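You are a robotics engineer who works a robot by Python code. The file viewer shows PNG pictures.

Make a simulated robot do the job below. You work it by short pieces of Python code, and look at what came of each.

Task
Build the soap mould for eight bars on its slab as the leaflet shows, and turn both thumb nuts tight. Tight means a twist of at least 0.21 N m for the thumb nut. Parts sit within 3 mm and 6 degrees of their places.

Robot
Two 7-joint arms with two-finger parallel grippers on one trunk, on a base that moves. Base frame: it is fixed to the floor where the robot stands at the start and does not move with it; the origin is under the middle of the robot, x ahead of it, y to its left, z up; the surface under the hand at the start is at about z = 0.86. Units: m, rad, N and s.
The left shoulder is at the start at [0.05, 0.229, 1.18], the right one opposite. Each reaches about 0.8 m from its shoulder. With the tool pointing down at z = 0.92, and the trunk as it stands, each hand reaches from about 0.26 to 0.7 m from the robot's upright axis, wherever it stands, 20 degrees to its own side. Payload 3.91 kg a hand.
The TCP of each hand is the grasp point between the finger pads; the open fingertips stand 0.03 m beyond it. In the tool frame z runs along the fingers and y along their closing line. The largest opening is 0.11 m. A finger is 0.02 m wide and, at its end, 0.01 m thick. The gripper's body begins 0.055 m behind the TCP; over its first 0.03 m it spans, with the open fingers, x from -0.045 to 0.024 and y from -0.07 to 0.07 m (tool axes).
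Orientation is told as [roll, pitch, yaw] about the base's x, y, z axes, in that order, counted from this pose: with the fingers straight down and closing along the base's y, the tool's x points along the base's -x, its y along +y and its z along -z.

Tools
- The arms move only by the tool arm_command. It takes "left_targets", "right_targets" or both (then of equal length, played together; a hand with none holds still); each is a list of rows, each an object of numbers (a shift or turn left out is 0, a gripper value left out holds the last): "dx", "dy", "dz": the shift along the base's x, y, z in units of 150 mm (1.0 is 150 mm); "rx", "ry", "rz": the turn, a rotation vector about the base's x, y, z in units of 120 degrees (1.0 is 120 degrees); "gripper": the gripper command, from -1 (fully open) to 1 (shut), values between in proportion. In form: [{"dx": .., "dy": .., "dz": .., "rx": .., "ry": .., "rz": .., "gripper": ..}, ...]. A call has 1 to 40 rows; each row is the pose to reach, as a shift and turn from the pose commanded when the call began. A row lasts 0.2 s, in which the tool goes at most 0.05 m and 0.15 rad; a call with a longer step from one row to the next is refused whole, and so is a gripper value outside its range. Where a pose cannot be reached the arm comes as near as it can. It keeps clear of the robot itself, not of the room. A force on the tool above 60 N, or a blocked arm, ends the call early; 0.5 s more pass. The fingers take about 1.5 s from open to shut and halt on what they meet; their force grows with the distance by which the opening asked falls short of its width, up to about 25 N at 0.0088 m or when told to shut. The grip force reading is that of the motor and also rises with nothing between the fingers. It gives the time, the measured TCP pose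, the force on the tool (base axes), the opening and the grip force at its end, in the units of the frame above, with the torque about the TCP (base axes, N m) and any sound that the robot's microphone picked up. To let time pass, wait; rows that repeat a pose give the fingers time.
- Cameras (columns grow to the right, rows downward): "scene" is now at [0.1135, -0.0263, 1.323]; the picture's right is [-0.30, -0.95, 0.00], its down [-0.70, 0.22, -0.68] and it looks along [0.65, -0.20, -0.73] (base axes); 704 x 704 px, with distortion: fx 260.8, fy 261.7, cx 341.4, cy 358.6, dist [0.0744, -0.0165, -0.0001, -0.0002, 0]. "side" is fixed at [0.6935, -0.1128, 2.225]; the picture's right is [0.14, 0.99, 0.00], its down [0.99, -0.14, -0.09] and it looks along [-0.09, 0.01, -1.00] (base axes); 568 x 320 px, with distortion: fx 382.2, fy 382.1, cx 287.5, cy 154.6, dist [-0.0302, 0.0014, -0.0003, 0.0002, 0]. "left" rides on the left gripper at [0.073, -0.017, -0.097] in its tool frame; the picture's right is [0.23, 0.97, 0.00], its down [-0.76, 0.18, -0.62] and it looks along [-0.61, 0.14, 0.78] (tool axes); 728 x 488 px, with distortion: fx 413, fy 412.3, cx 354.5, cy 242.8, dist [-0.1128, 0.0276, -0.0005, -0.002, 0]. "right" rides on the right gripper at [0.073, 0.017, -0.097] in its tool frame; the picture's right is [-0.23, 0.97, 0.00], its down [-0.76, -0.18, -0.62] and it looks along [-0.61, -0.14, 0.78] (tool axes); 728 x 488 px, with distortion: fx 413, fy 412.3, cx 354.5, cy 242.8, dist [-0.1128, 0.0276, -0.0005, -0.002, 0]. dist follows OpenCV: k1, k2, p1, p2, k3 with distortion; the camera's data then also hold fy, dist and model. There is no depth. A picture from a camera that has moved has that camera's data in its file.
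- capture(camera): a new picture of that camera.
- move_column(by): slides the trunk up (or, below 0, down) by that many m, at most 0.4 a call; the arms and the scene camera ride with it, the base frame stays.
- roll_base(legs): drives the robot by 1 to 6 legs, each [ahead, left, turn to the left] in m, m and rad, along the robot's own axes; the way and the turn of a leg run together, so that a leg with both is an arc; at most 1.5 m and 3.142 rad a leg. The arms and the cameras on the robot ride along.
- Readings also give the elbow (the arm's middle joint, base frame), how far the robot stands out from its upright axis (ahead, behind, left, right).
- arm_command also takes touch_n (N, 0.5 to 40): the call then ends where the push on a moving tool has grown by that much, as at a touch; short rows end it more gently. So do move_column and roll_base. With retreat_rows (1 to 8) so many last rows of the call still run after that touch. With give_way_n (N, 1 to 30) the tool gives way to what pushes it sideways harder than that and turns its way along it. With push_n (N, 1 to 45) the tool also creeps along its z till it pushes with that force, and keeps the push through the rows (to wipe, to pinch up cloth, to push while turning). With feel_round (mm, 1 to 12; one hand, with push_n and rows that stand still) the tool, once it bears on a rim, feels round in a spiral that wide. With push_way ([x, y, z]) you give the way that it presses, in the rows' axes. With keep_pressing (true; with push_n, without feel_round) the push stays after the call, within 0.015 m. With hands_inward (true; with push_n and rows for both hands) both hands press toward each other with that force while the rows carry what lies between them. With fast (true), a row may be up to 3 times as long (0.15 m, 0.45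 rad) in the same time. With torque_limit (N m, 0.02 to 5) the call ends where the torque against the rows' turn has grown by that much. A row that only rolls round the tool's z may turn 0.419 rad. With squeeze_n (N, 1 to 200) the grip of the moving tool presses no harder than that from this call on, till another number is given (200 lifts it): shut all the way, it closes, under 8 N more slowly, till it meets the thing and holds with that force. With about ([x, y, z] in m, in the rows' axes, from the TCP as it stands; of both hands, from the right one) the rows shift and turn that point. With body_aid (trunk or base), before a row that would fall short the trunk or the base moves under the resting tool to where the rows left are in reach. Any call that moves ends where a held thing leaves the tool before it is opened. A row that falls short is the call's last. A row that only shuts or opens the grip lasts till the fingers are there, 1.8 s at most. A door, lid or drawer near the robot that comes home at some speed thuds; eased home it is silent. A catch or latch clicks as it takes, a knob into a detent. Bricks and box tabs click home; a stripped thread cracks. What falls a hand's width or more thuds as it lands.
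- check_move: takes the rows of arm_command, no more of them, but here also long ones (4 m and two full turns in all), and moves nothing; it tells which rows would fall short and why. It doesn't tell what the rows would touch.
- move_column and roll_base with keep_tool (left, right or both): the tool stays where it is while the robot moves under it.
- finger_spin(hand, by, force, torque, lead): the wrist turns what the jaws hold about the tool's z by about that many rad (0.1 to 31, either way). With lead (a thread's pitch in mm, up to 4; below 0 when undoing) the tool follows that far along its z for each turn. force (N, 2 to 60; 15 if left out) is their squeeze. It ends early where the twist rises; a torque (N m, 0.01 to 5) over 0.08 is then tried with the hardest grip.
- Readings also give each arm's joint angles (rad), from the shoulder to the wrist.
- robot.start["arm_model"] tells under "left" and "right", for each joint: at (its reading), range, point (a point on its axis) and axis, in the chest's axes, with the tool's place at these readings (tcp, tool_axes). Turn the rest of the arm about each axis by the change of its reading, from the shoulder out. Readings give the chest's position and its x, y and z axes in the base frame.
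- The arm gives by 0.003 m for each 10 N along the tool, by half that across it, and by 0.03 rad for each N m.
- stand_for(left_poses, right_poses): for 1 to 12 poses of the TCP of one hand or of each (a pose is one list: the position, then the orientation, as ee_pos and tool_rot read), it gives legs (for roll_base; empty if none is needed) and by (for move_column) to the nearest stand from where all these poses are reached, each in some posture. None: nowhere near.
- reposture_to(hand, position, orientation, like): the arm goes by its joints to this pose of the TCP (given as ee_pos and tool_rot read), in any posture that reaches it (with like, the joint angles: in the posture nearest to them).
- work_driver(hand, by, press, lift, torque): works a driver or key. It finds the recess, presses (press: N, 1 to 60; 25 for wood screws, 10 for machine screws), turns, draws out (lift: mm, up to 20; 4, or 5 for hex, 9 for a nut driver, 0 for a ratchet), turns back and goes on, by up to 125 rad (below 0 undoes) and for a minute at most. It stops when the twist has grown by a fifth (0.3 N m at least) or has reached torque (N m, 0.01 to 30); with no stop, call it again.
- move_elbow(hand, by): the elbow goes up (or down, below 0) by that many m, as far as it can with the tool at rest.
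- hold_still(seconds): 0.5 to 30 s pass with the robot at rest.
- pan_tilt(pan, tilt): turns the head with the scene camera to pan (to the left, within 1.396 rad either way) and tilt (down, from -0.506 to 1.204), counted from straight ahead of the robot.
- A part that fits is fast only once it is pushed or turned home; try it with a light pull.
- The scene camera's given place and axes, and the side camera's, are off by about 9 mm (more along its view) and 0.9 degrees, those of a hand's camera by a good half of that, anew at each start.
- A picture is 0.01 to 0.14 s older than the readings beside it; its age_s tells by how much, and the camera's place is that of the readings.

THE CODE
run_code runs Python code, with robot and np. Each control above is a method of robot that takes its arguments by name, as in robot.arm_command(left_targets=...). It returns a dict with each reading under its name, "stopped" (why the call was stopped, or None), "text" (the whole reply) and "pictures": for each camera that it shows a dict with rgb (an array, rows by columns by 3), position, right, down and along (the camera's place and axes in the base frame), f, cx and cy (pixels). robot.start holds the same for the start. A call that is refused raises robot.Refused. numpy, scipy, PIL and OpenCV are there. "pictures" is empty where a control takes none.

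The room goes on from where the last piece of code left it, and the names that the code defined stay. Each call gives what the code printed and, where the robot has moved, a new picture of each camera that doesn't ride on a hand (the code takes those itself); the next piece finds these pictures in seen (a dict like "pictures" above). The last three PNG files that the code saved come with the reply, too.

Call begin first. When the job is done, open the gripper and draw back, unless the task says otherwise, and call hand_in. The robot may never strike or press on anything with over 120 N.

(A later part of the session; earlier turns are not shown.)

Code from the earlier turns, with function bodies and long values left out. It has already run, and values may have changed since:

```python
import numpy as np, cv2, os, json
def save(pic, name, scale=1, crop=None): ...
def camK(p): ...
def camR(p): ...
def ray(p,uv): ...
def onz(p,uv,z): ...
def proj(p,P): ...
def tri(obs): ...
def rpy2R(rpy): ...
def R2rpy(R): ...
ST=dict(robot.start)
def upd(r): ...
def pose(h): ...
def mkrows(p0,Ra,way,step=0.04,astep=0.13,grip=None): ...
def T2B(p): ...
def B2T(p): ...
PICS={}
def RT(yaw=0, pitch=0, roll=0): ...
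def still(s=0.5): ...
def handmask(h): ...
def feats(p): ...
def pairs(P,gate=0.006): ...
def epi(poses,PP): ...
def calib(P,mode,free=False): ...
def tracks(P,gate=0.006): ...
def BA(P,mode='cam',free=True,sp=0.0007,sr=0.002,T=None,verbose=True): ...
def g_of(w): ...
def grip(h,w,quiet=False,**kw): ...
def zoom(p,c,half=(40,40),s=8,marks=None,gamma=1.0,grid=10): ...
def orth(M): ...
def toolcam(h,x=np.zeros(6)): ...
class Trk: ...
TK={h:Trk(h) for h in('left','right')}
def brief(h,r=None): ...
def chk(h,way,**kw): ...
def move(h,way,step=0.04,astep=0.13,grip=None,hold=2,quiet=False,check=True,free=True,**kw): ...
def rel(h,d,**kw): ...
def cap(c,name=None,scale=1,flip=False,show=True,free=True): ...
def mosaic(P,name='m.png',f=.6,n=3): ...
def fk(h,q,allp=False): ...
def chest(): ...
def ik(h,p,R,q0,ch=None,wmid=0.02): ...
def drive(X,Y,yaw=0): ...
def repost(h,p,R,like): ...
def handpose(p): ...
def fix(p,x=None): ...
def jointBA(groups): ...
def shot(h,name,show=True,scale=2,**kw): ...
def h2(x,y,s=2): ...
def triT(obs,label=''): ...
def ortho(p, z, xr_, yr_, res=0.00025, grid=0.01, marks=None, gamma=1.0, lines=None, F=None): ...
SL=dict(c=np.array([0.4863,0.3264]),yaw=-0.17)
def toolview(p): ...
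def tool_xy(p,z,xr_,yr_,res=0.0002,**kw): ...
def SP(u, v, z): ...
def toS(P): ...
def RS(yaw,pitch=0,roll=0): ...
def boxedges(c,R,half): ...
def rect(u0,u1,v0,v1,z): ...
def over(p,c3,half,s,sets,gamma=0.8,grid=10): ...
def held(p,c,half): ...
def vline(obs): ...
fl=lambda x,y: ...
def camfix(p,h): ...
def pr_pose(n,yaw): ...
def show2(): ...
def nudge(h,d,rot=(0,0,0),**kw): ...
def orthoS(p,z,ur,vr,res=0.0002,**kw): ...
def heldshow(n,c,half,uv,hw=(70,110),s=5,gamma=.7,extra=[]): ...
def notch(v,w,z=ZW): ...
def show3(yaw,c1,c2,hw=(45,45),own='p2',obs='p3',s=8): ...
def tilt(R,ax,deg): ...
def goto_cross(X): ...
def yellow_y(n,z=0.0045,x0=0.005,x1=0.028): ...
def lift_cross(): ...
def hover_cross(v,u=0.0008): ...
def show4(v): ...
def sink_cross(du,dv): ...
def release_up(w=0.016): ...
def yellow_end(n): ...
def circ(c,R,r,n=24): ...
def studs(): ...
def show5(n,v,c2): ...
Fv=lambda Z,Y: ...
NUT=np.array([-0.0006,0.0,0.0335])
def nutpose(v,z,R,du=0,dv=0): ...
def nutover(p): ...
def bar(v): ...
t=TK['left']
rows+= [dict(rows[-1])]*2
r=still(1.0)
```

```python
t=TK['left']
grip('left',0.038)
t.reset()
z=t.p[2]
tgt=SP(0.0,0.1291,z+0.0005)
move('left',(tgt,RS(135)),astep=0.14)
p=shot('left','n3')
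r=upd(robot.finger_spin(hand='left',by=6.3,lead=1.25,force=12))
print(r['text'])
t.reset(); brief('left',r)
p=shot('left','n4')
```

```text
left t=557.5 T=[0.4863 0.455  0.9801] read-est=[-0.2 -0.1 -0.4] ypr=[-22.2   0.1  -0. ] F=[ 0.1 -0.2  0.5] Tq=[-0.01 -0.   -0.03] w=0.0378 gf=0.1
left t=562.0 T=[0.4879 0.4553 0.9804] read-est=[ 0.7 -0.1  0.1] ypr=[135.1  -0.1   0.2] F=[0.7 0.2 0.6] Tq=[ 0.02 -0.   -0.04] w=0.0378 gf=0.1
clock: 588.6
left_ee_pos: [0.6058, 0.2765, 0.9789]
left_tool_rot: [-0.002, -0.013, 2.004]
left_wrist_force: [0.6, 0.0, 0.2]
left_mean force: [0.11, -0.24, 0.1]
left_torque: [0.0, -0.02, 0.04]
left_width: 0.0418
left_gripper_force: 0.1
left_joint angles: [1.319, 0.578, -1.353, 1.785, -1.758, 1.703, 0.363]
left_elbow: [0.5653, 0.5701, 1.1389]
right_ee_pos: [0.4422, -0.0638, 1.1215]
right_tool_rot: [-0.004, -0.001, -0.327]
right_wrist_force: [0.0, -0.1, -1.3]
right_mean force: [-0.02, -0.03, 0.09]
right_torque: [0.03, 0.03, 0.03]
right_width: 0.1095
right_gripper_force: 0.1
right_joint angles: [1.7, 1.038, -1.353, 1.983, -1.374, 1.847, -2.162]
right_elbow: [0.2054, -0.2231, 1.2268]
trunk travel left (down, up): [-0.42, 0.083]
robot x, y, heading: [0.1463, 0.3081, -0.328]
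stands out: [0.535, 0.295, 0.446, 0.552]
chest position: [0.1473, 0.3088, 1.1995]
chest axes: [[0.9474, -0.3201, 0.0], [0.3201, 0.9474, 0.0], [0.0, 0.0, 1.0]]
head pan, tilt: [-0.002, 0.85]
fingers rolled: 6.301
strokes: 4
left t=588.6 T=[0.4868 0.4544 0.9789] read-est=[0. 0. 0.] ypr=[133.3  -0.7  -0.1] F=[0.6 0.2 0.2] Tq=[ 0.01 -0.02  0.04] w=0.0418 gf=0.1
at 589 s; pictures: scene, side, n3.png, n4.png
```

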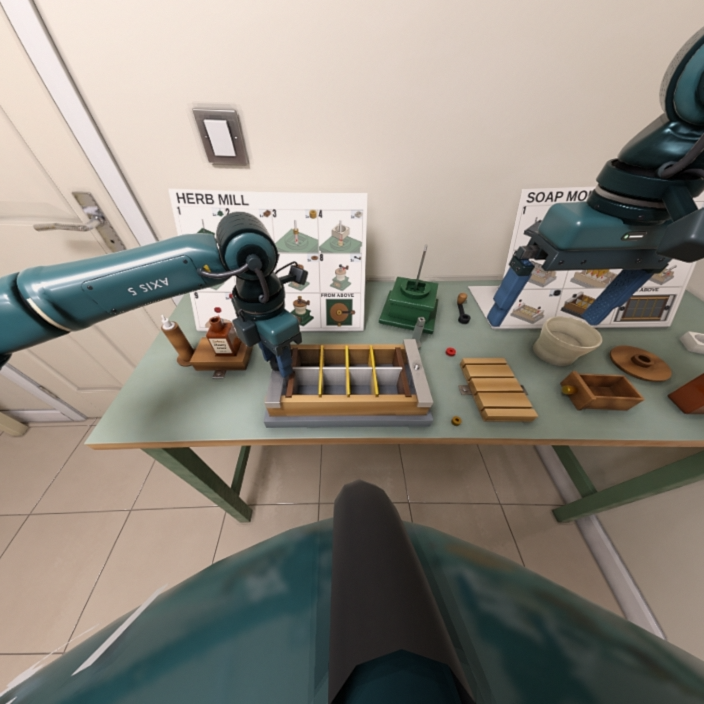

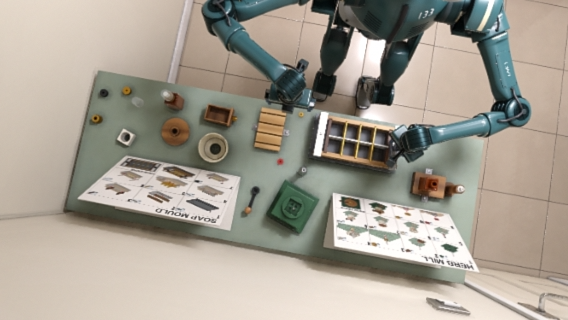

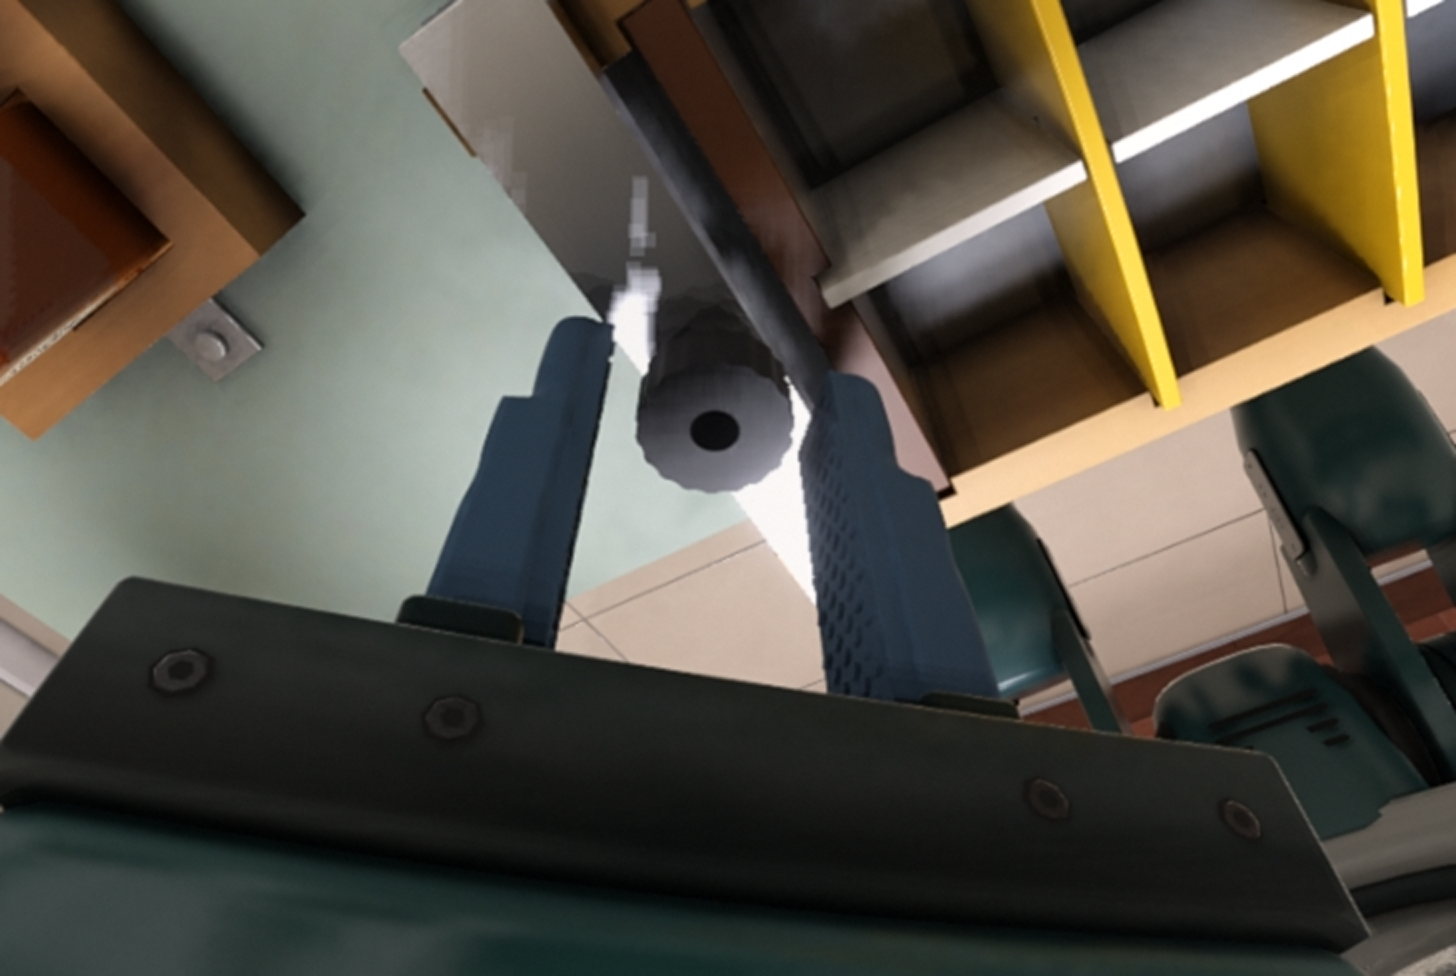

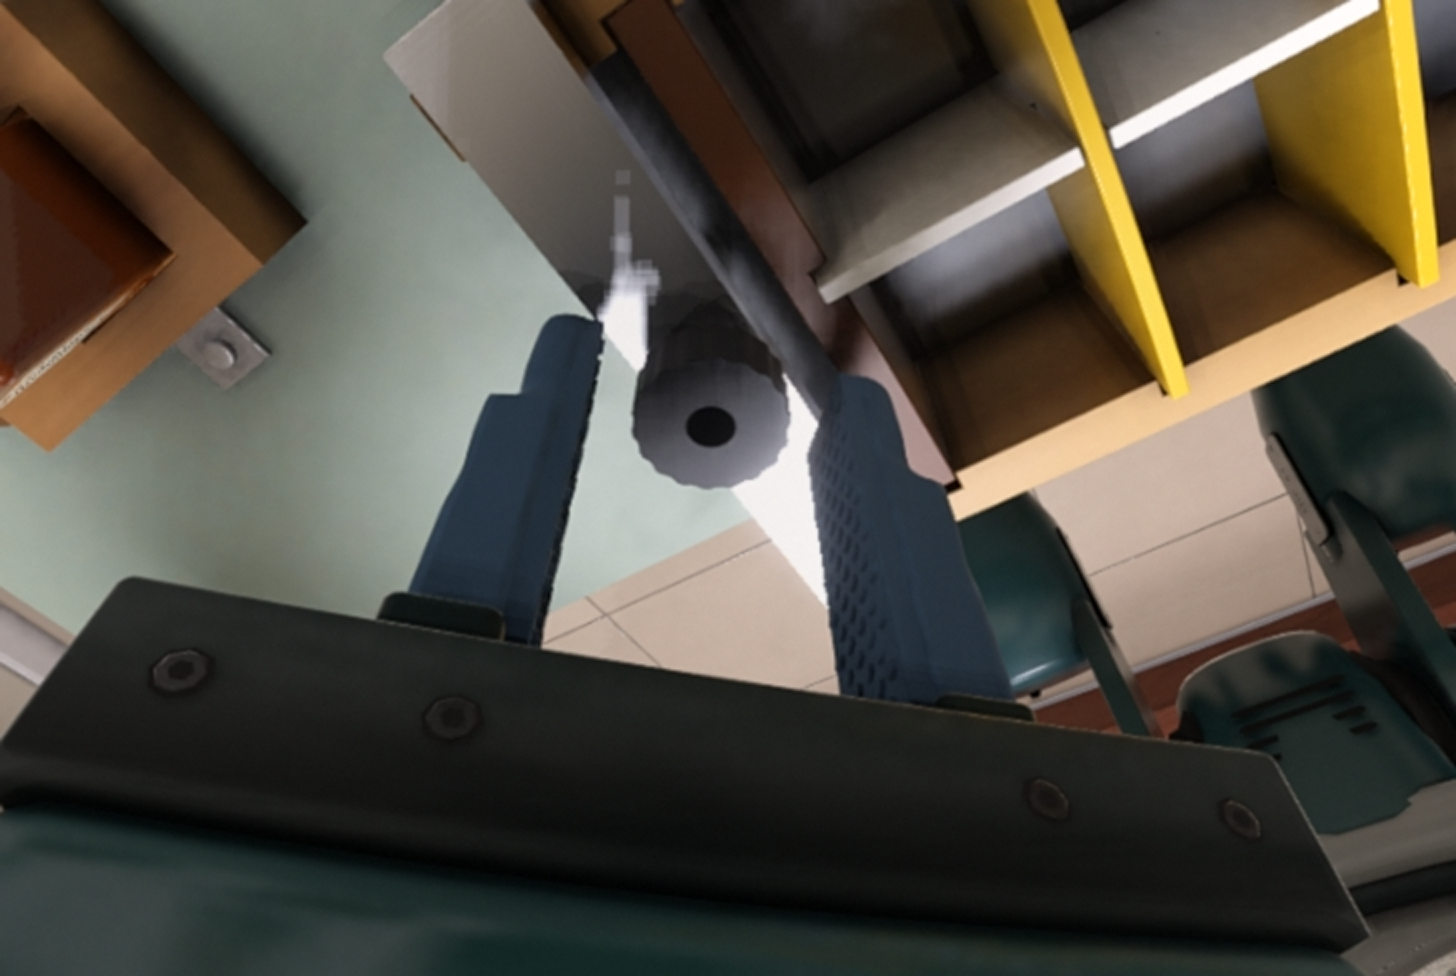

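```python
import cv2
def holepx(name,guess=None,rad=16):
    p=PICS[name]; g=p['rgb'].astype(float).mean(2)
    if guess is None: guess=proj(p,p['P']+p['R']@np.array([0,0,0.019]))
    x,y=int(round(guess[0])),int(round(guess[1]))
    w=cv2.GaussianBlur(g,(0,0),0.7)[y-rad:y+rad+1,x-rad:x+rad+1]
    lo=np.percentile(w,10);hi=np.percentile(w,75);m=(w<(lo+hi)/2).astype(np.uint8)
    n,l,s,c=cv2.connectedComponentsWithStats(m)
    k=1+np.argmax(s[1:,4])
    return c[k]+[x-rad,y-rad],s[k]
def nutz(name,v,u=0.0,uv=None):
    p=PICS[name]
    if uv is None: uv,s=holepx(name)
    else: s=None
    d=ray(p,uv); 
    if isinstance(d,tuple): d=d[-1]
    d=np.array(d).ravel();o=p['position'];a=SP(u,v,0.95)
    k=np.dot(a[:2]-o[:2],d[:2])/np.dot(d[:2],d[:2]);X=o+k*d
    print(name,np.round(uv,1),s,toS(X).round(4)); return toS(X)
for n in ['n0','n1','n2','n3','n4']: nutz(n,0.1291)
X=triT([(n,holepx(n)[0]) for n in ['n2','n3']]); print(toS(T2B(X)))
```

```text
n0 [354.9 213.4] [  4   8  25  20 393] [0.0002 0.1292 0.9709]
n1 [357.2 208.8] [  4   0  29  27 559] [-0.0015  0.1287  0.9586]
n2 [354.7 213.8] [  4   9  24  19 372] [-0.0001  0.1284  0.9616]
n3 [356.6 214.6] [  6   9  24  20 382] [-0.0001  0.1289  0.9618]
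n4 [354.6 212.6] [  4   7  25  20 397] [-0.0007  0.1281  0.9602]
 [0.4865 0.455  0.9618] [0.0002, 0.0002]
[-0.0002  0.1286  0.9618]
at 589 s; pictures: none, as the robot has not moved
```

```python
t=TK['left']
move('left',(SP(-0.0003,0.1286,0.979),RS(135)),step=0.002)
r=upd(robot.finger_spin(hand='left',by=12.6,lead=1.25,force=12,torque=0.3))
print('\n'.join(l for l in r['text'].split('\n') if not l.startswith(('right','chest','head','trunk','robot','stands'))))
t.reset(); brief('left',r)
p=shot('left','n5'); nutz('n5',0.1286)
```

```text
left t=589.3 T=[0.4866 0.4549 0.9791] read-est=[ 0.5 -0.1  0.1] ypr=[134.9   0.   -0. ] F=[0.3 0.8 0.2] Tq=[-0.03 -0.02  0.01] w=0.0418 gf=0.0
clock: 636.9
left_ee_pos: [0.6066, 0.2774, 0.9759]
left_tool_rot: [-0.007, 0.012, 2.001]
left_wrist_force: [-0.2, 0.4, -0.4]
left_mean force: [0.14, 0.08, 0.01]
left_torque: [0.01, 0.02, -0.02]
left_width: 0.0418
left_gripper_force: 0.1
left_joint angles: [1.253, 0.576, -1.281, 1.805, -1.817, 1.731, 0.353]
left_elbow: [0.5625, 0.5729, 1.1207]
fingers rolled: 12.601
strokes: 6
left t=636.9 T=[0.4872 0.4555 0.9759] read-est=[0. 0. 0.] ypr=[133.1   0.7  -0.4] F=[-0.3  0.3 -0.4] Tq=[ 0.    0.02 -0.02] w=0.0418 gf=0.1
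n5 [351.2 210.4] [  0   0  32  29 467] [0.0011 0.1301 0.9561]
at 637 s; pictures: scene, side, n5.png
```

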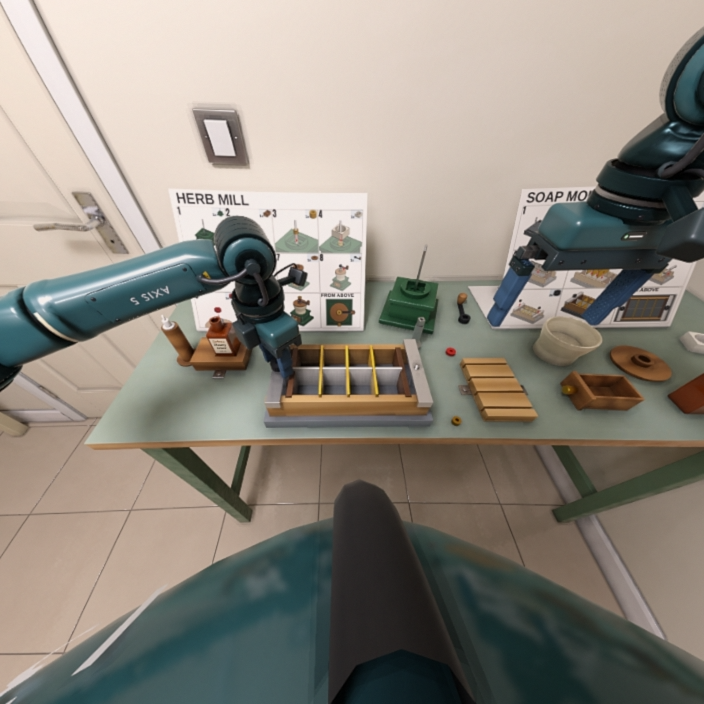

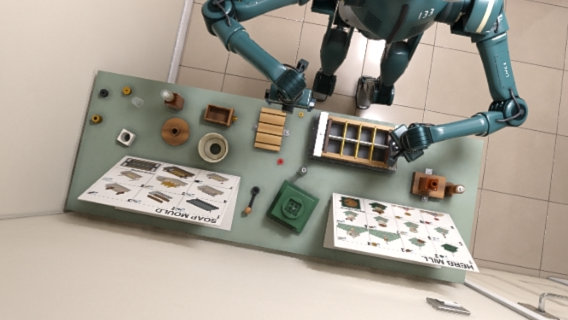

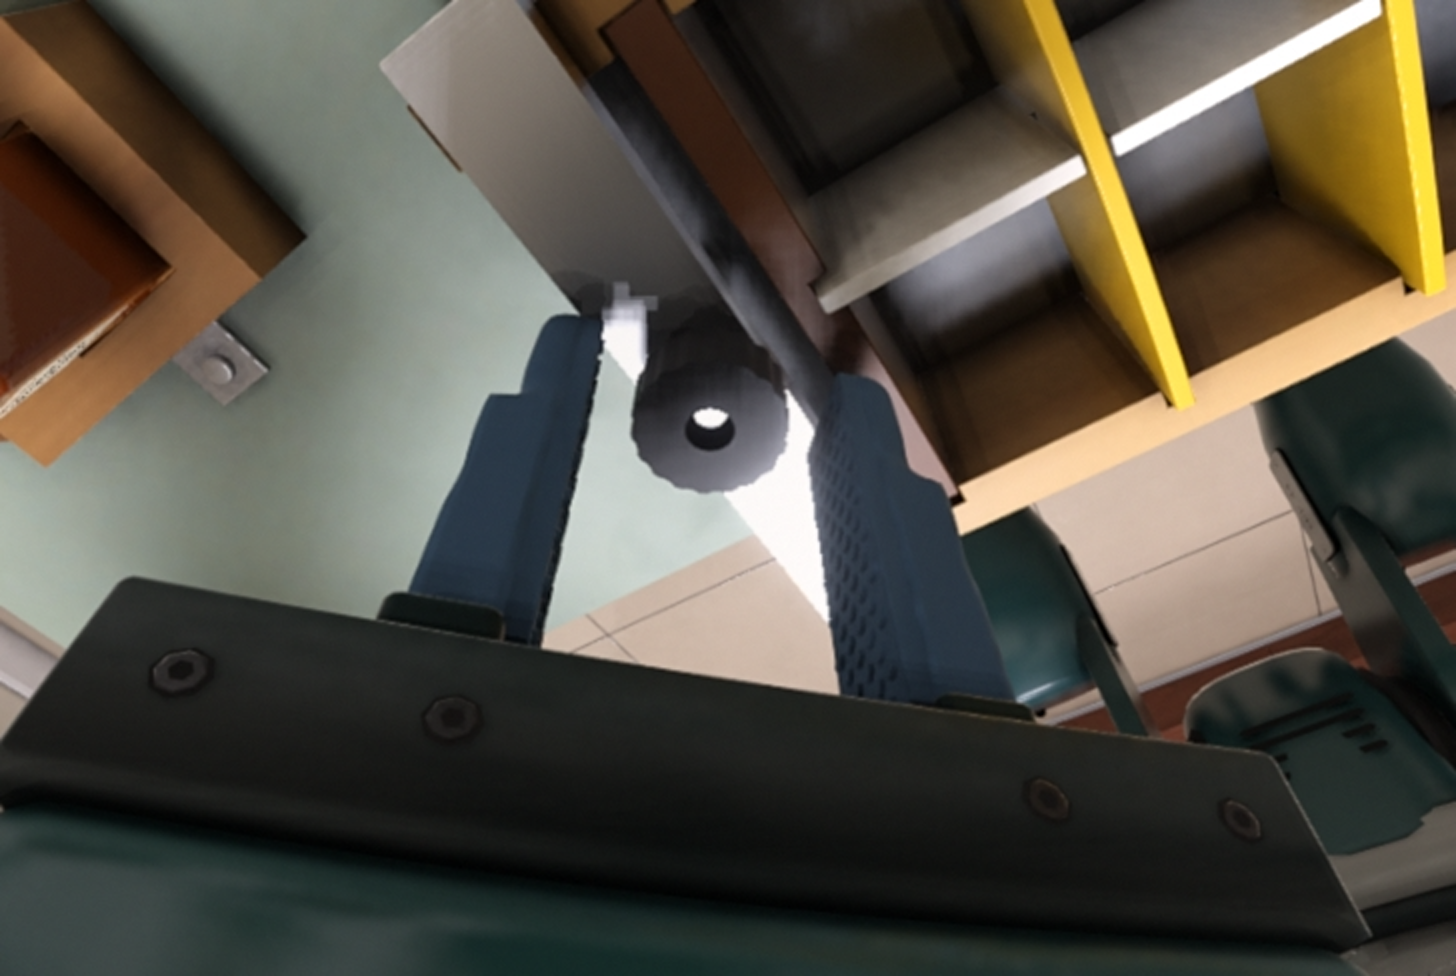

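```python
nutz('n5',0.1286,uv=h2(709.5,429))
def spin(h,**kw):
    r=upd(robot.finger_spin(hand=h,**kw)); o='right' if h=='left' else 'left'
    print('\n'.join(l for l in r['text'].split('\n') if not l.startswith((o,'chest','head','trunk','robot','stands'))))
    TK[h].reset(); brief(h,r); return r
t=TK['left']
move('left',(SP(-0.0003,0.1286,0.9775),RS(135)),step=0.002)
r=spin('left',by=9.4,lead=1.25,force=12,torque=0.3)
p=shot('left','n6')
```

```text
n5 [354.5 214.2] None [0.0003 0.1291 0.9585]
left t=637.6 T=[0.4868 0.4549 0.9773] read-est=[ 0.9 -0.3 -0.5] ypr=[134.8  -0.    0.1] F=[-0.5 -0.1  0.1] Tq=[-0.02  0.    0.01] w=0.0418 gf=0.1
clock: 663.4
left_ee_pos: [0.6059, 0.2777, 0.9776]
left_tool_rot: [0.0, -0.002, 0.602]
left_wrist_force: [1.2, 1.0, 0.0]
left_mean force: [0.11, -0.06, -0.07]
left_torque: [-0.01, 0.0, 0.02]
left_width: 0.0414
left_gripper_force: 0.0
left_joint angles: [1.321, 0.585, -1.361, 1.792, -1.761, 1.684, -1.038]
left_elbow: [0.565, 0.5728, 1.1388]
fingers rolled: 4.555
strokes: 4
stopped: the twist at the wrist rose to the torque asked for
left t=663.4 T=[0.4865 0.4556 0.9776] read-est=[0. 0. 0.] ypr=[53.  -0.1  0. ] F=[0.8 1.3 0. ] Tq=[-0.01 -0.    0.02] w=0.0414 gf=0.0 STOPPED: the twist at the wrist rose to the torque asked for
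at 663 s; pictures: scene, side, n6.png
```

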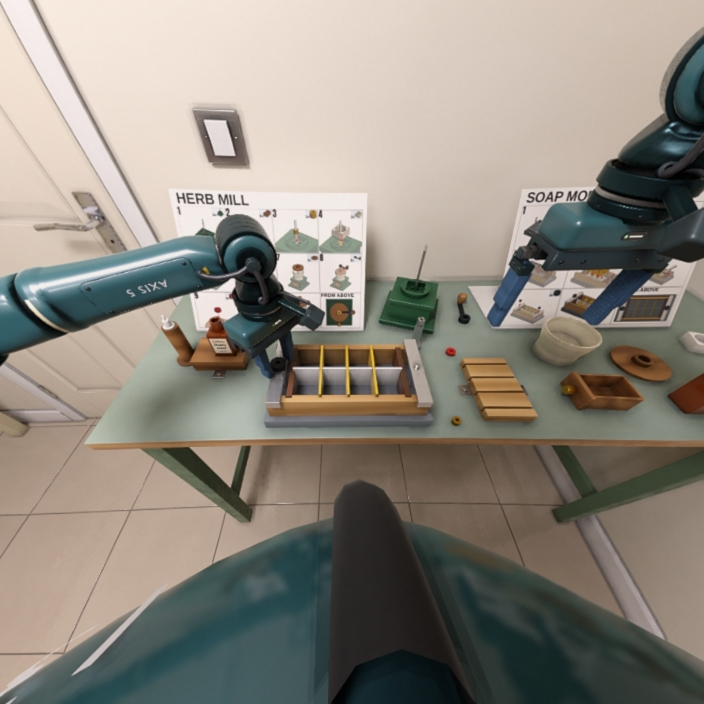

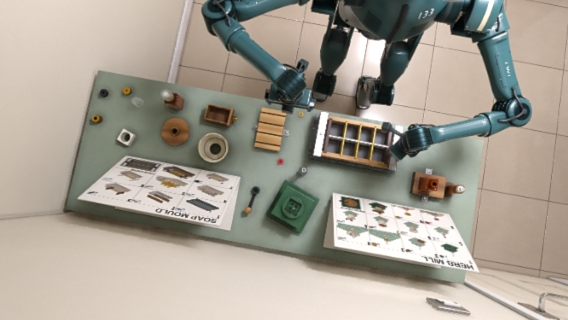

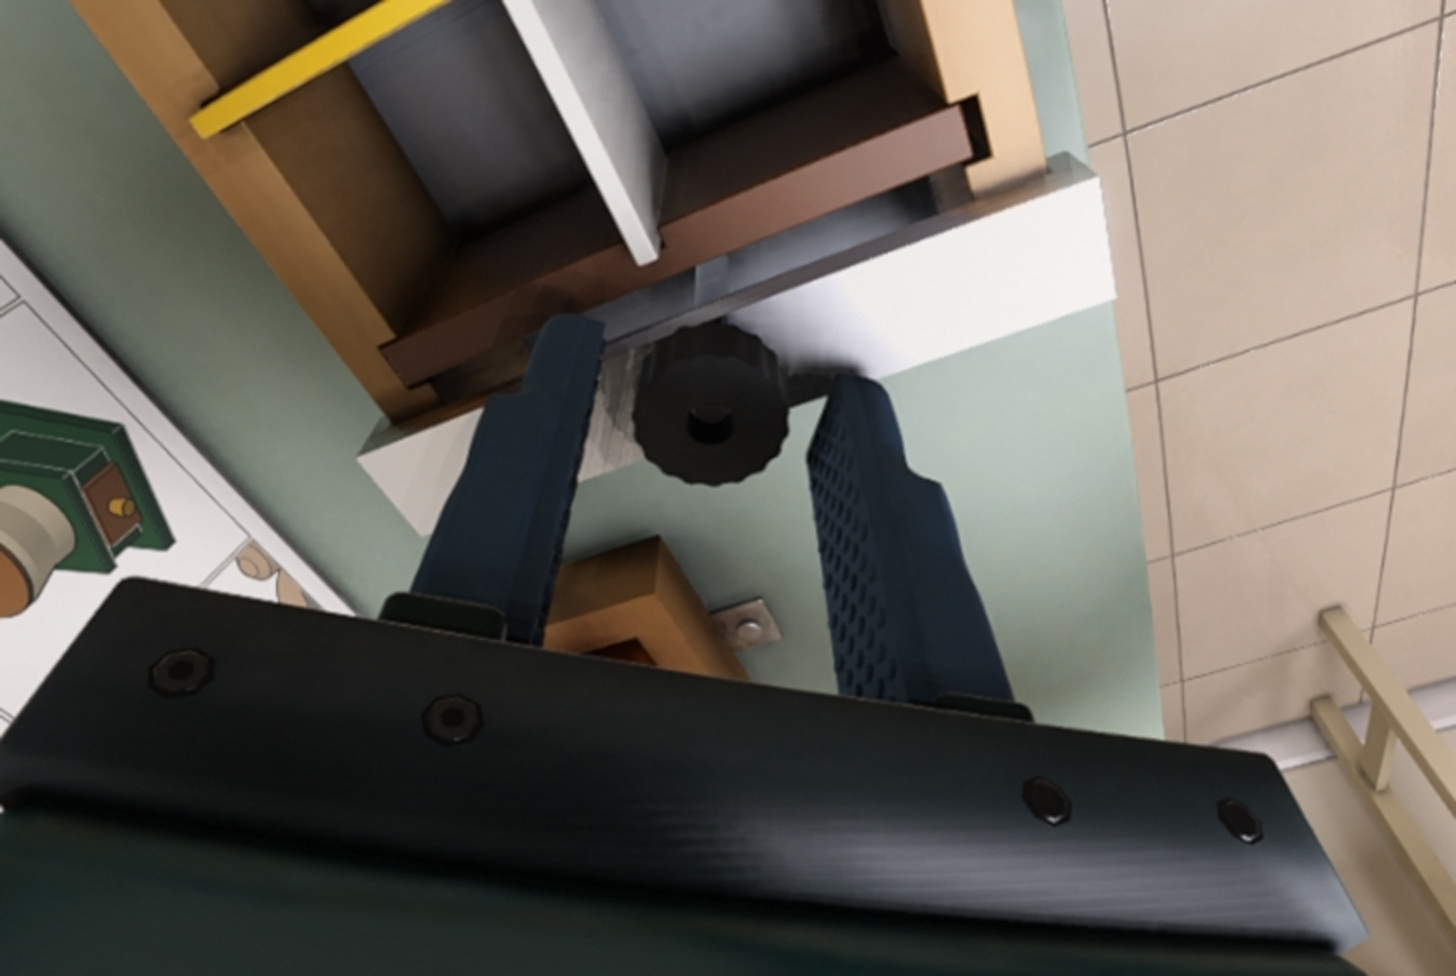

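```python
print(nutz('n6',0.1286,uv=h2(711,424)))
def meanTq(h,n=5):
    a=[]
    for i in range(n):
        r=still(0.5); a.append(list(r[h+'_torque'])+list(r[h+'_mean force']))
    return np.mean(a,0)
t=TK['left']
T0=meanTq('left');print('free',T0.round(3))
r=upd(robot.arm_command(left_targets=[dict(gripper=1)],squeeze_n=200));brief('left',r)
T1=meanTq('left');print('gripped',T1.round(3))
tot=0
for i in range(10):
    d=0.7
    r=upd(robot.arm_command(left_targets=[dict(rz=-d/120)]*2));tot+=d
    T=meanTq('left',3);print(round(tot,1),np.degrees(ST['left_tool_rot'][2]).round(2),(T-T0).round(3),r['stopped'],[l for l in r['text'].split('\n') if 'sound' in l])
    if (T-T0)[2]>0.25: break
```

```text
n6 [355.2 211.8] None [-0.0009  0.129   0.958 ]
[-0.0009  0.129   0.958 ]
free [ 0.006 -0.022 -0.004 -0.204  0.068 -0.066]
left t=666.7 T=[0.4859 0.4555 0.9769] read-est=[0.5 0.1 0.8] ypr=[53.  -0.2 -0. ] F=[ 0.2 -0.6 -0.7] Tq=[-0.02 -0.01  0.02] w=0.0263 gf=24.9
gripped [-0.004  0.    -0.     0.146  0.012  0.22 ]
0.7 34.03 [-0.013  0.042  0.081 -0.026 -0.191  0.226] None []
1.4 33.12 [-0.006 -0.011  0.107  0.251  0.069  2.506] None []
2.1 32.49 [0.047 0.039 0.111 0.411 0.139 2.629] None []
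2.8 31.57 [ 0.007  0.032  0.091  0.084 -0.141  0.143] None []
3.5 31.17 [ 0.014  0.035  0.104  0.121 -0.198 -0.014] None []
4.2 30.37 [ 0.027  0.022  0.094  0.211 -0.305  0.406] None []
4.9 29.91 [-0.016  0.015  0.094  0.201 -0.061  0.146] None []
5.6 28.93 [-0.009  0.005  0.097 -0.106 -0.358  0.243] None []
6.3 28.25 [-0.003  0.052  0.114 -0.046 -0.198  0.136] None []
7.0 27.5 [-0.006 -0.021  0.107 -0.179 -0.138  0.149] None []
at 690 s; pictures: scene, side
```

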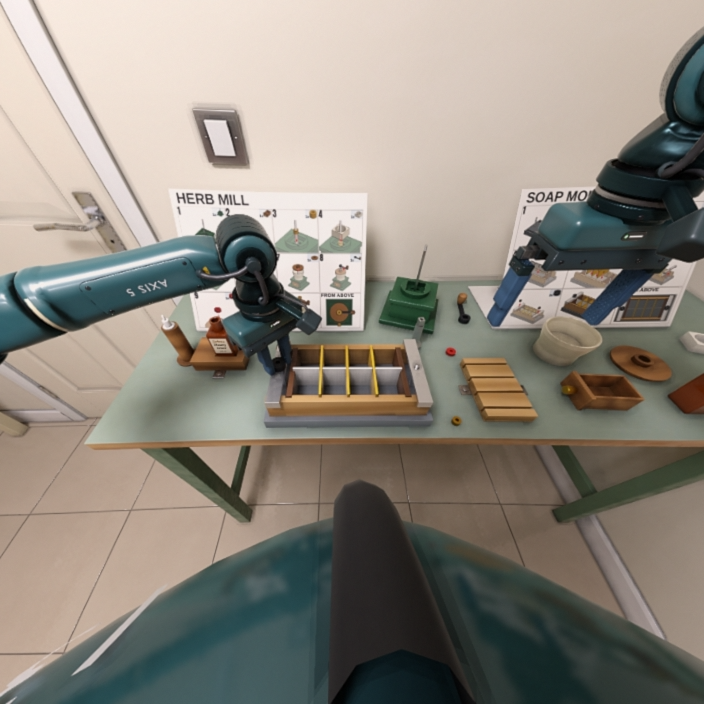

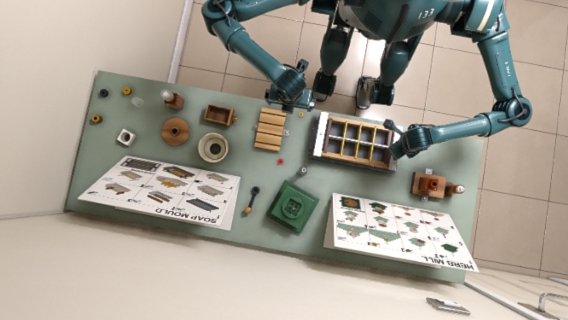

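```python
TK['left'].reset()
p=shot('left','n7',show=False)
```

```text
at 690 s; pictures: none, as the robot has not moved
```

```python
def nutang(name,v,z=0.958,u=0.0):
    p=PICS[name]
    g=p['rgb'].astype(np.float32).mean(2)
    a=np.radians(np.arange(0,360,0.5)); rr=np.arange(0.010,0.018,0.00005)
    A,Rr=np.meshgrid(a,rr)
    P=np.array([SP(u+r_*np.cos(a_),v+r_*np.sin(a_),z) for r_,a_ in zip(Rr.ravel()[:1],A.ravel()[:1])])
    s=np.radians(SL['yaw']);U=T2B([np.cos(s),np.sin(s),0]);V=T2B([-np.sin(s),np.cos(s),0])
    P=SP(u,v,z)+(Rr*np.cos(A))[...,None]*U+(Rr*np.sin(A))[...,None]*V
    uv=proj(p,P.reshape(-1,3)).reshape(A.shape+(2,)).astype(np.float32)
    im=cv2.remap(p['rgb'],uv[...,0],uv[...,1],cv2.INTER_CUBIC)
    return im
ims=[]
for n in ['n6','n7']:
    im=nutang(n,0.1289,u=-0.0005); im=(255*(im/255.)**0.6).astype(np.uint8); ims.append(cv2.resize(im,None,fx=2,fy=1.5))
im=np.vstack(ims)
for k in range(0,360,10): im[:,k*4,:]=im[:,k*4,:]//2+np.array([100,0,0],np.uint8)
save(im,'ang.png')
a=[orthoS(PICS[n],0.958,(-0.025,0.025),(0.104,0.154),res=0.00008) for n in ['n6','n7']]
save(np.hstack(a),'o.png')
```

```text
at 690 s; pictures: ang.png, o.png
```

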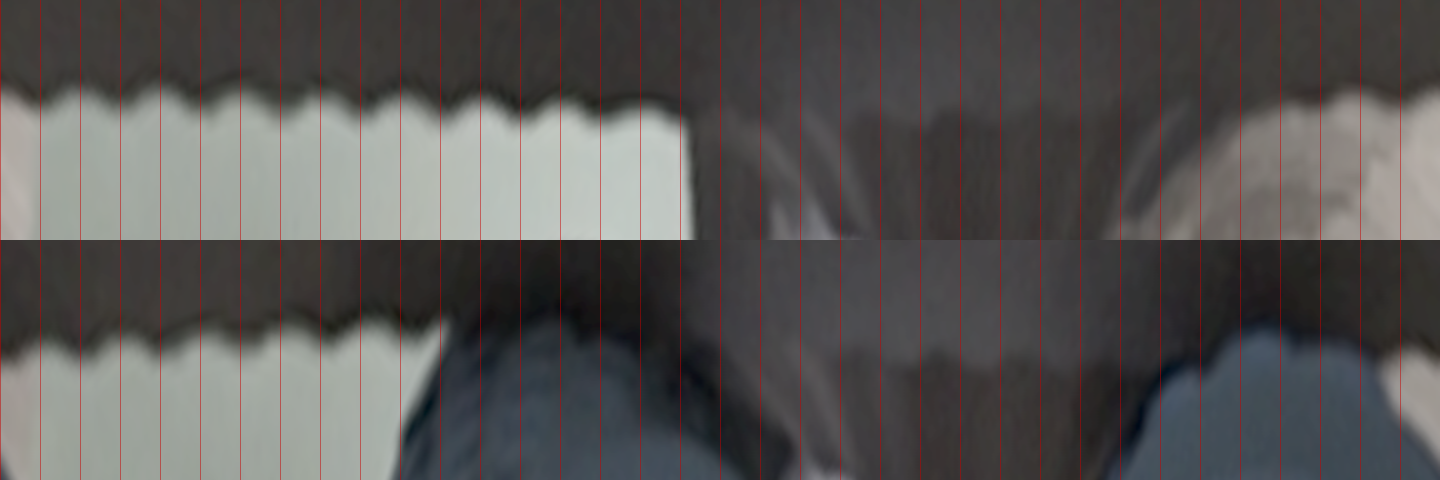

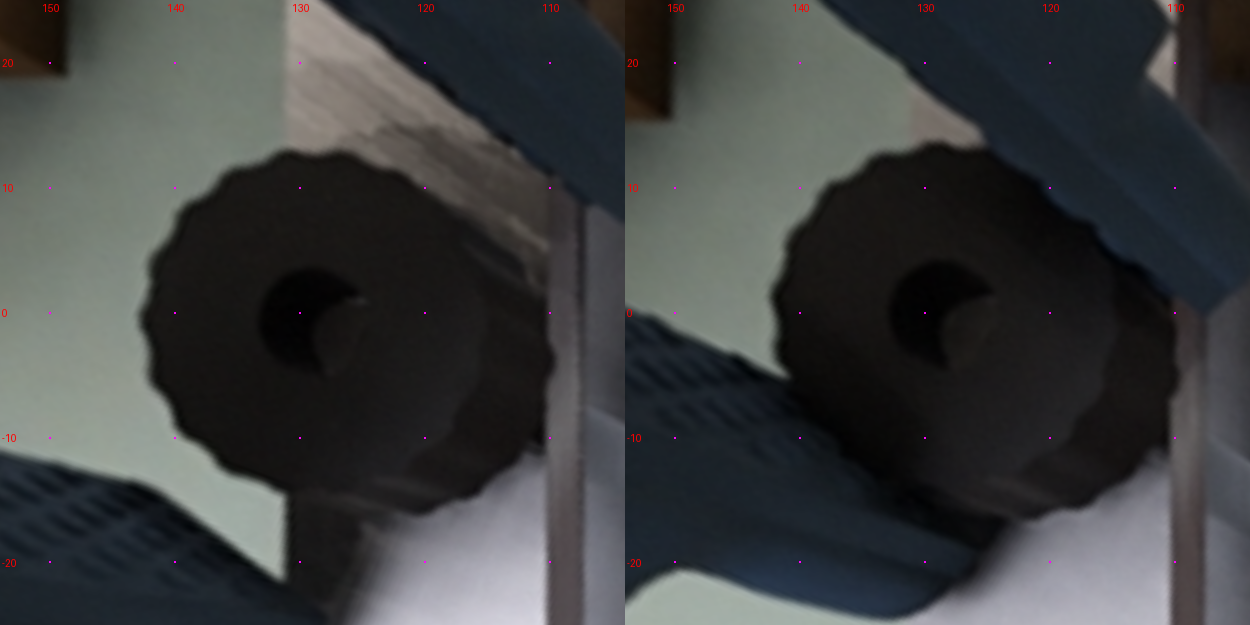

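```python
for i in range(12):
    d=2
    r=upd(robot.arm_command(left_targets=[dict(rz=-d/120)]));tot+=d
    q=np.array(r['left_torque'])
    T=meanTq('left',3);print(round(tot,1),np.degrees(ST['left_tool_rot'][2]).round(2),q,(T-T0).round(3),r['stopped'],[l for l in r['text'].split('\n') if 'sound' in l])
    if (T-T0)[2]>0.28: break
TK['left'].reset()
p=shot('left','n8')
```

```text
9.0 25.73 [0.03 0.01 0.26] [ 0.014  0.022  0.121  0.167 -0.045  0.069] None []
11.0 23.61 [-0.02 -0.03  0.3 ] [ 0.011  0.049  0.124  0.167 -0.078  0.053] None []
13.0 21.89 [ 0.04 -0.01  0.31] [ 0.001  0.012  0.107  0.201 -0.251  0.226] None []
15.0 19.77 [ 0.03 -0.02  0.3 ] [-0.026  0.029  0.111  0.041  0.069 -0.097] None []
17.0 17.53 [-0.02 -0.03  0.32] [-0.003  0.012  0.131  0.024  0.185 -0.041] None []
19.0 15.76 [0.01 0.   0.33] [-0.016  0.019  0.091  0.047  0.089 -0.064] None []
21.0 13.69 [ 0.02 -0.05  0.35] [ 0.011 -0.001  0.117  0.131  0.165  0.019] None []
23.0 11.75 [0.01 0.   0.31] [-0.009  0.029  0.154  0.324 -0.085 -0.151] None []
25.0 9.74 [ 0.   -0.02  0.28] [-0.036  0.035  0.167  0.027 -0.041 -0.011] None []
27.0 7.73 [-0.01 -0.04  0.32] [-0.009  0.012  0.137  0.324 -0.121  0.069] None []
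29.0 5.67 [-0.04 -0.05  0.35] [-0.016 -0.008  0.111 -0.053  0.172  0.013] None []
31.0 3.67 [0.02 0.   0.37] [0.017 0.029 0.134 0.357 0.065 0.016] None []
at 713 s; pictures: scene, side, n8.png
```

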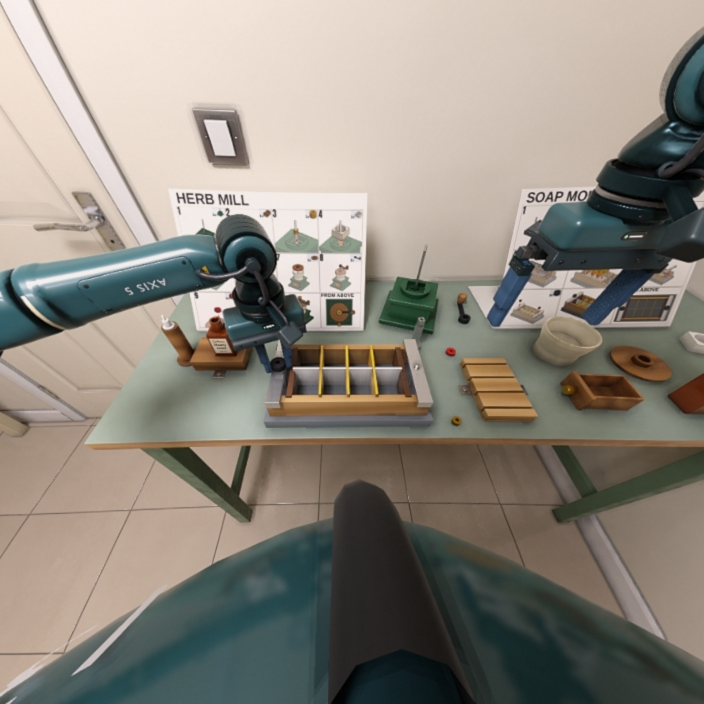

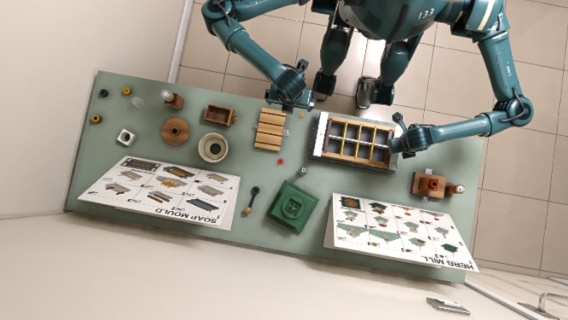

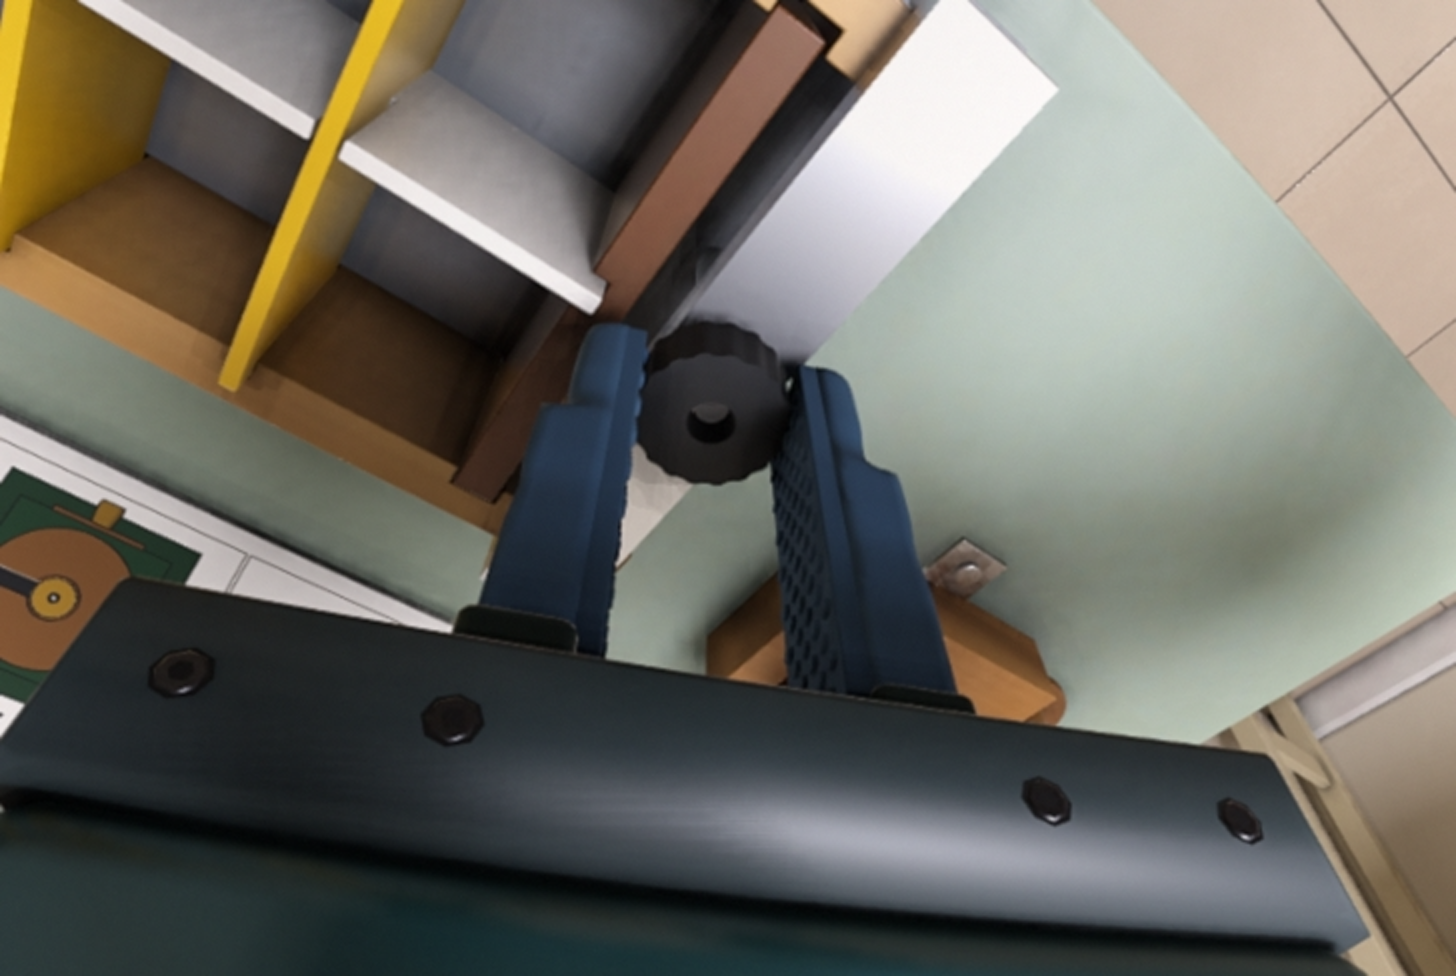

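```python
def crop(n,c=(355,208),h=60,s=6,gm=0.55):
    im=PICS[n]['rgb'][c[1]-h:c[1]+h,c[0]-h:c[0]+h]
    im=(255*(im/255.)**gm).astype(np.uint8)
    return cv2.resize(im,None,fx=s,fy=s,interpolation=cv2.INTER_CUBIC)
save(np.hstack([crop('n7'),crop('n8')]),'c.png')
ims=[]
for n in ['n6','n7','n8']:
    im=nutang(n,0.1289,u=-0.0003); im=(255*(im/255.)**0.6).astype(np.uint8); ims.append(cv2.resize(im,None,fx=2,fy=1.5))
im=np.vstack(ims)
for k in range(0,360,10): im[:,k*4,:]=im[:,k*4,:]//2+np.array([100,0,0],np.uint8)
save(im,'ang.png')
```

```text
at 713 s; pictures: c.png, ang.png
```

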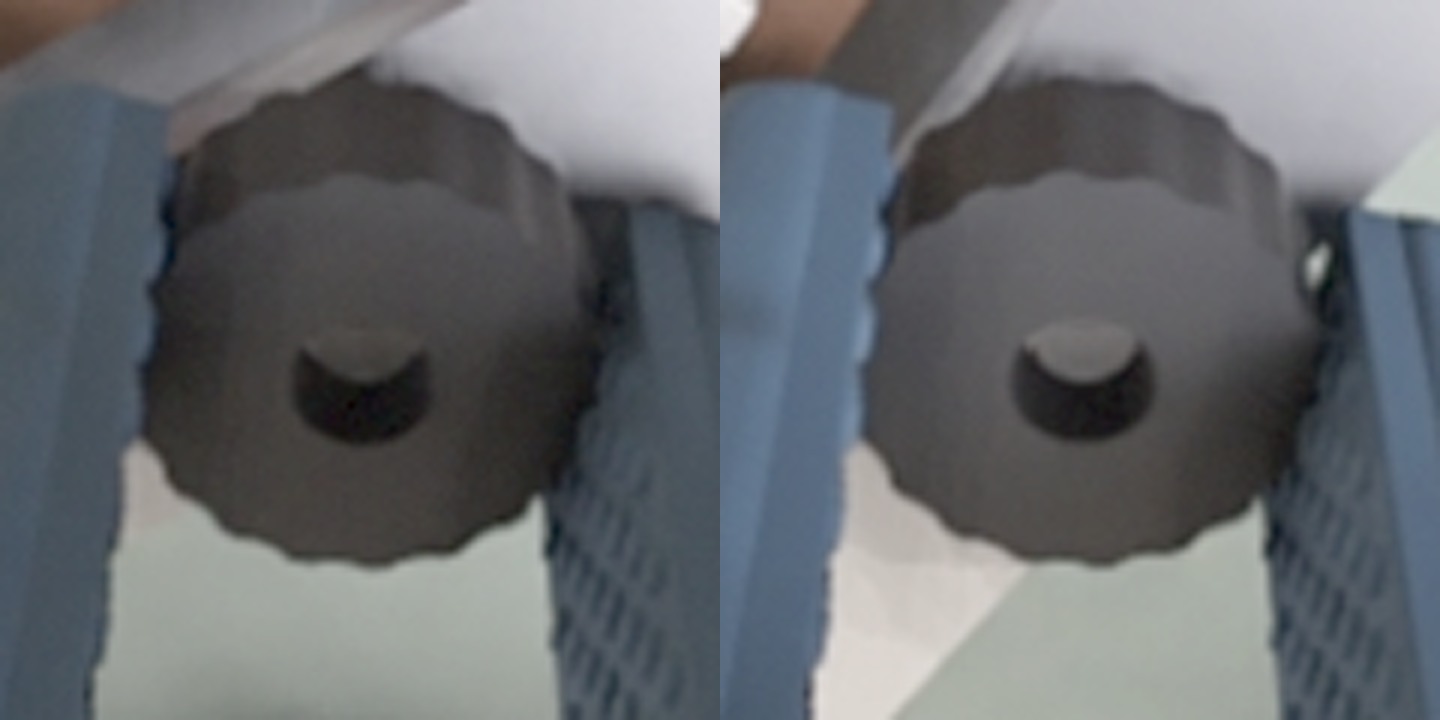

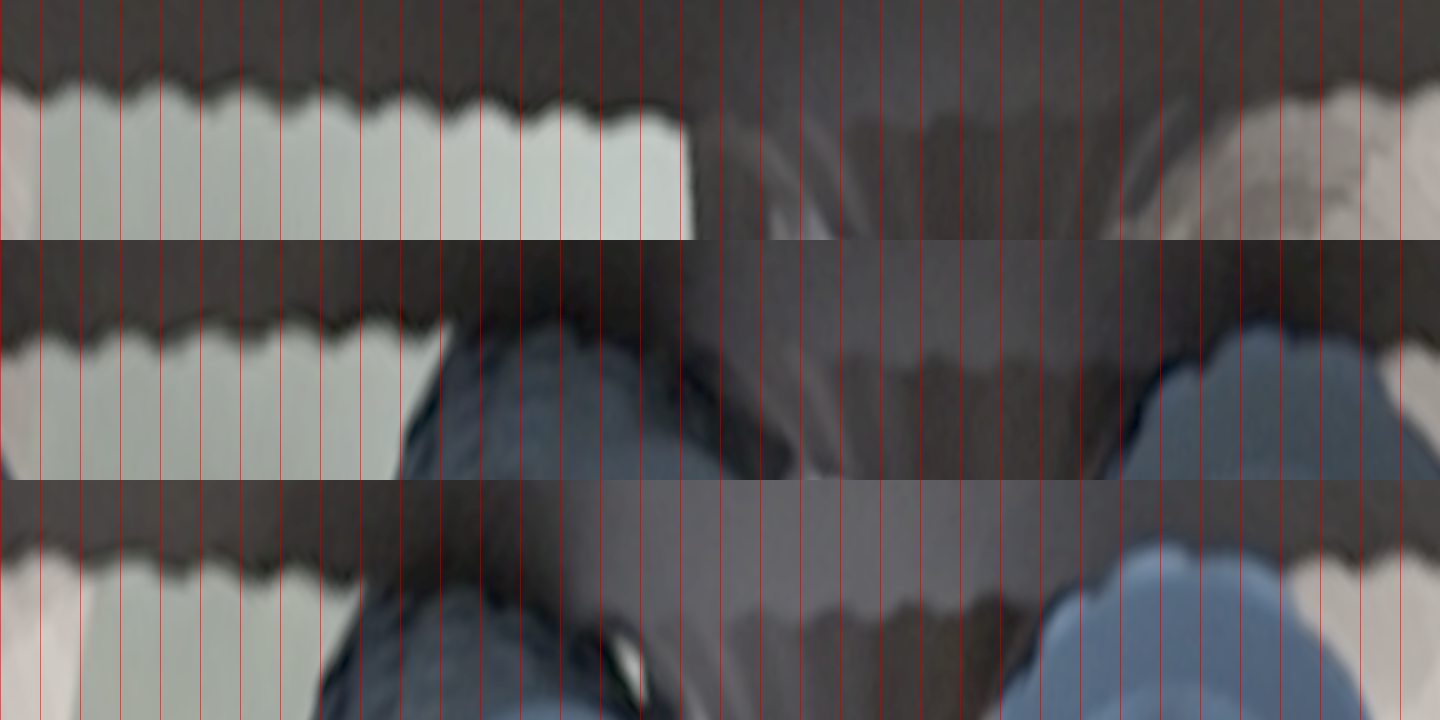

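```python
print('rest',(meanTq('left',6)-T0).round(3))
rows=[dict(rz=-0.2*(i+1)/120) for i in range(15)]
r=upd(robot.arm_command(left_targets=rows));tot+=3
print(r['clock'],r['left_torque'],np.degrees(r['left_tool_rot'][2]).round(2))
for i in range(6):
    r=upd(robot.arm_command(left_targets=[dict(rz=0)])); print(r['clock'],r['left_torque'],np.degrees(r['left_tool_rot'][2]).round(2))
```

```text
rest [-0.011  0.004  0.071  0.206 -0.138  0.018]
719.7 [-0.01, 0.0, 0.24] 1.03
720.0 [0.02, -0.04, 0.14] 0.97
720.3 [-0.01, 0.02, 0.12] 0.97
720.6 [0.02, -0.02, 0.12] 0.97
720.9 [0.0, 0.04, 0.09] 0.86
721.2 [-0.04, 0.02, 0.08] 0.86
721.5 [0.01, 0.02, 0.09] 0.86
at 722 s; pictures: scene, side
```

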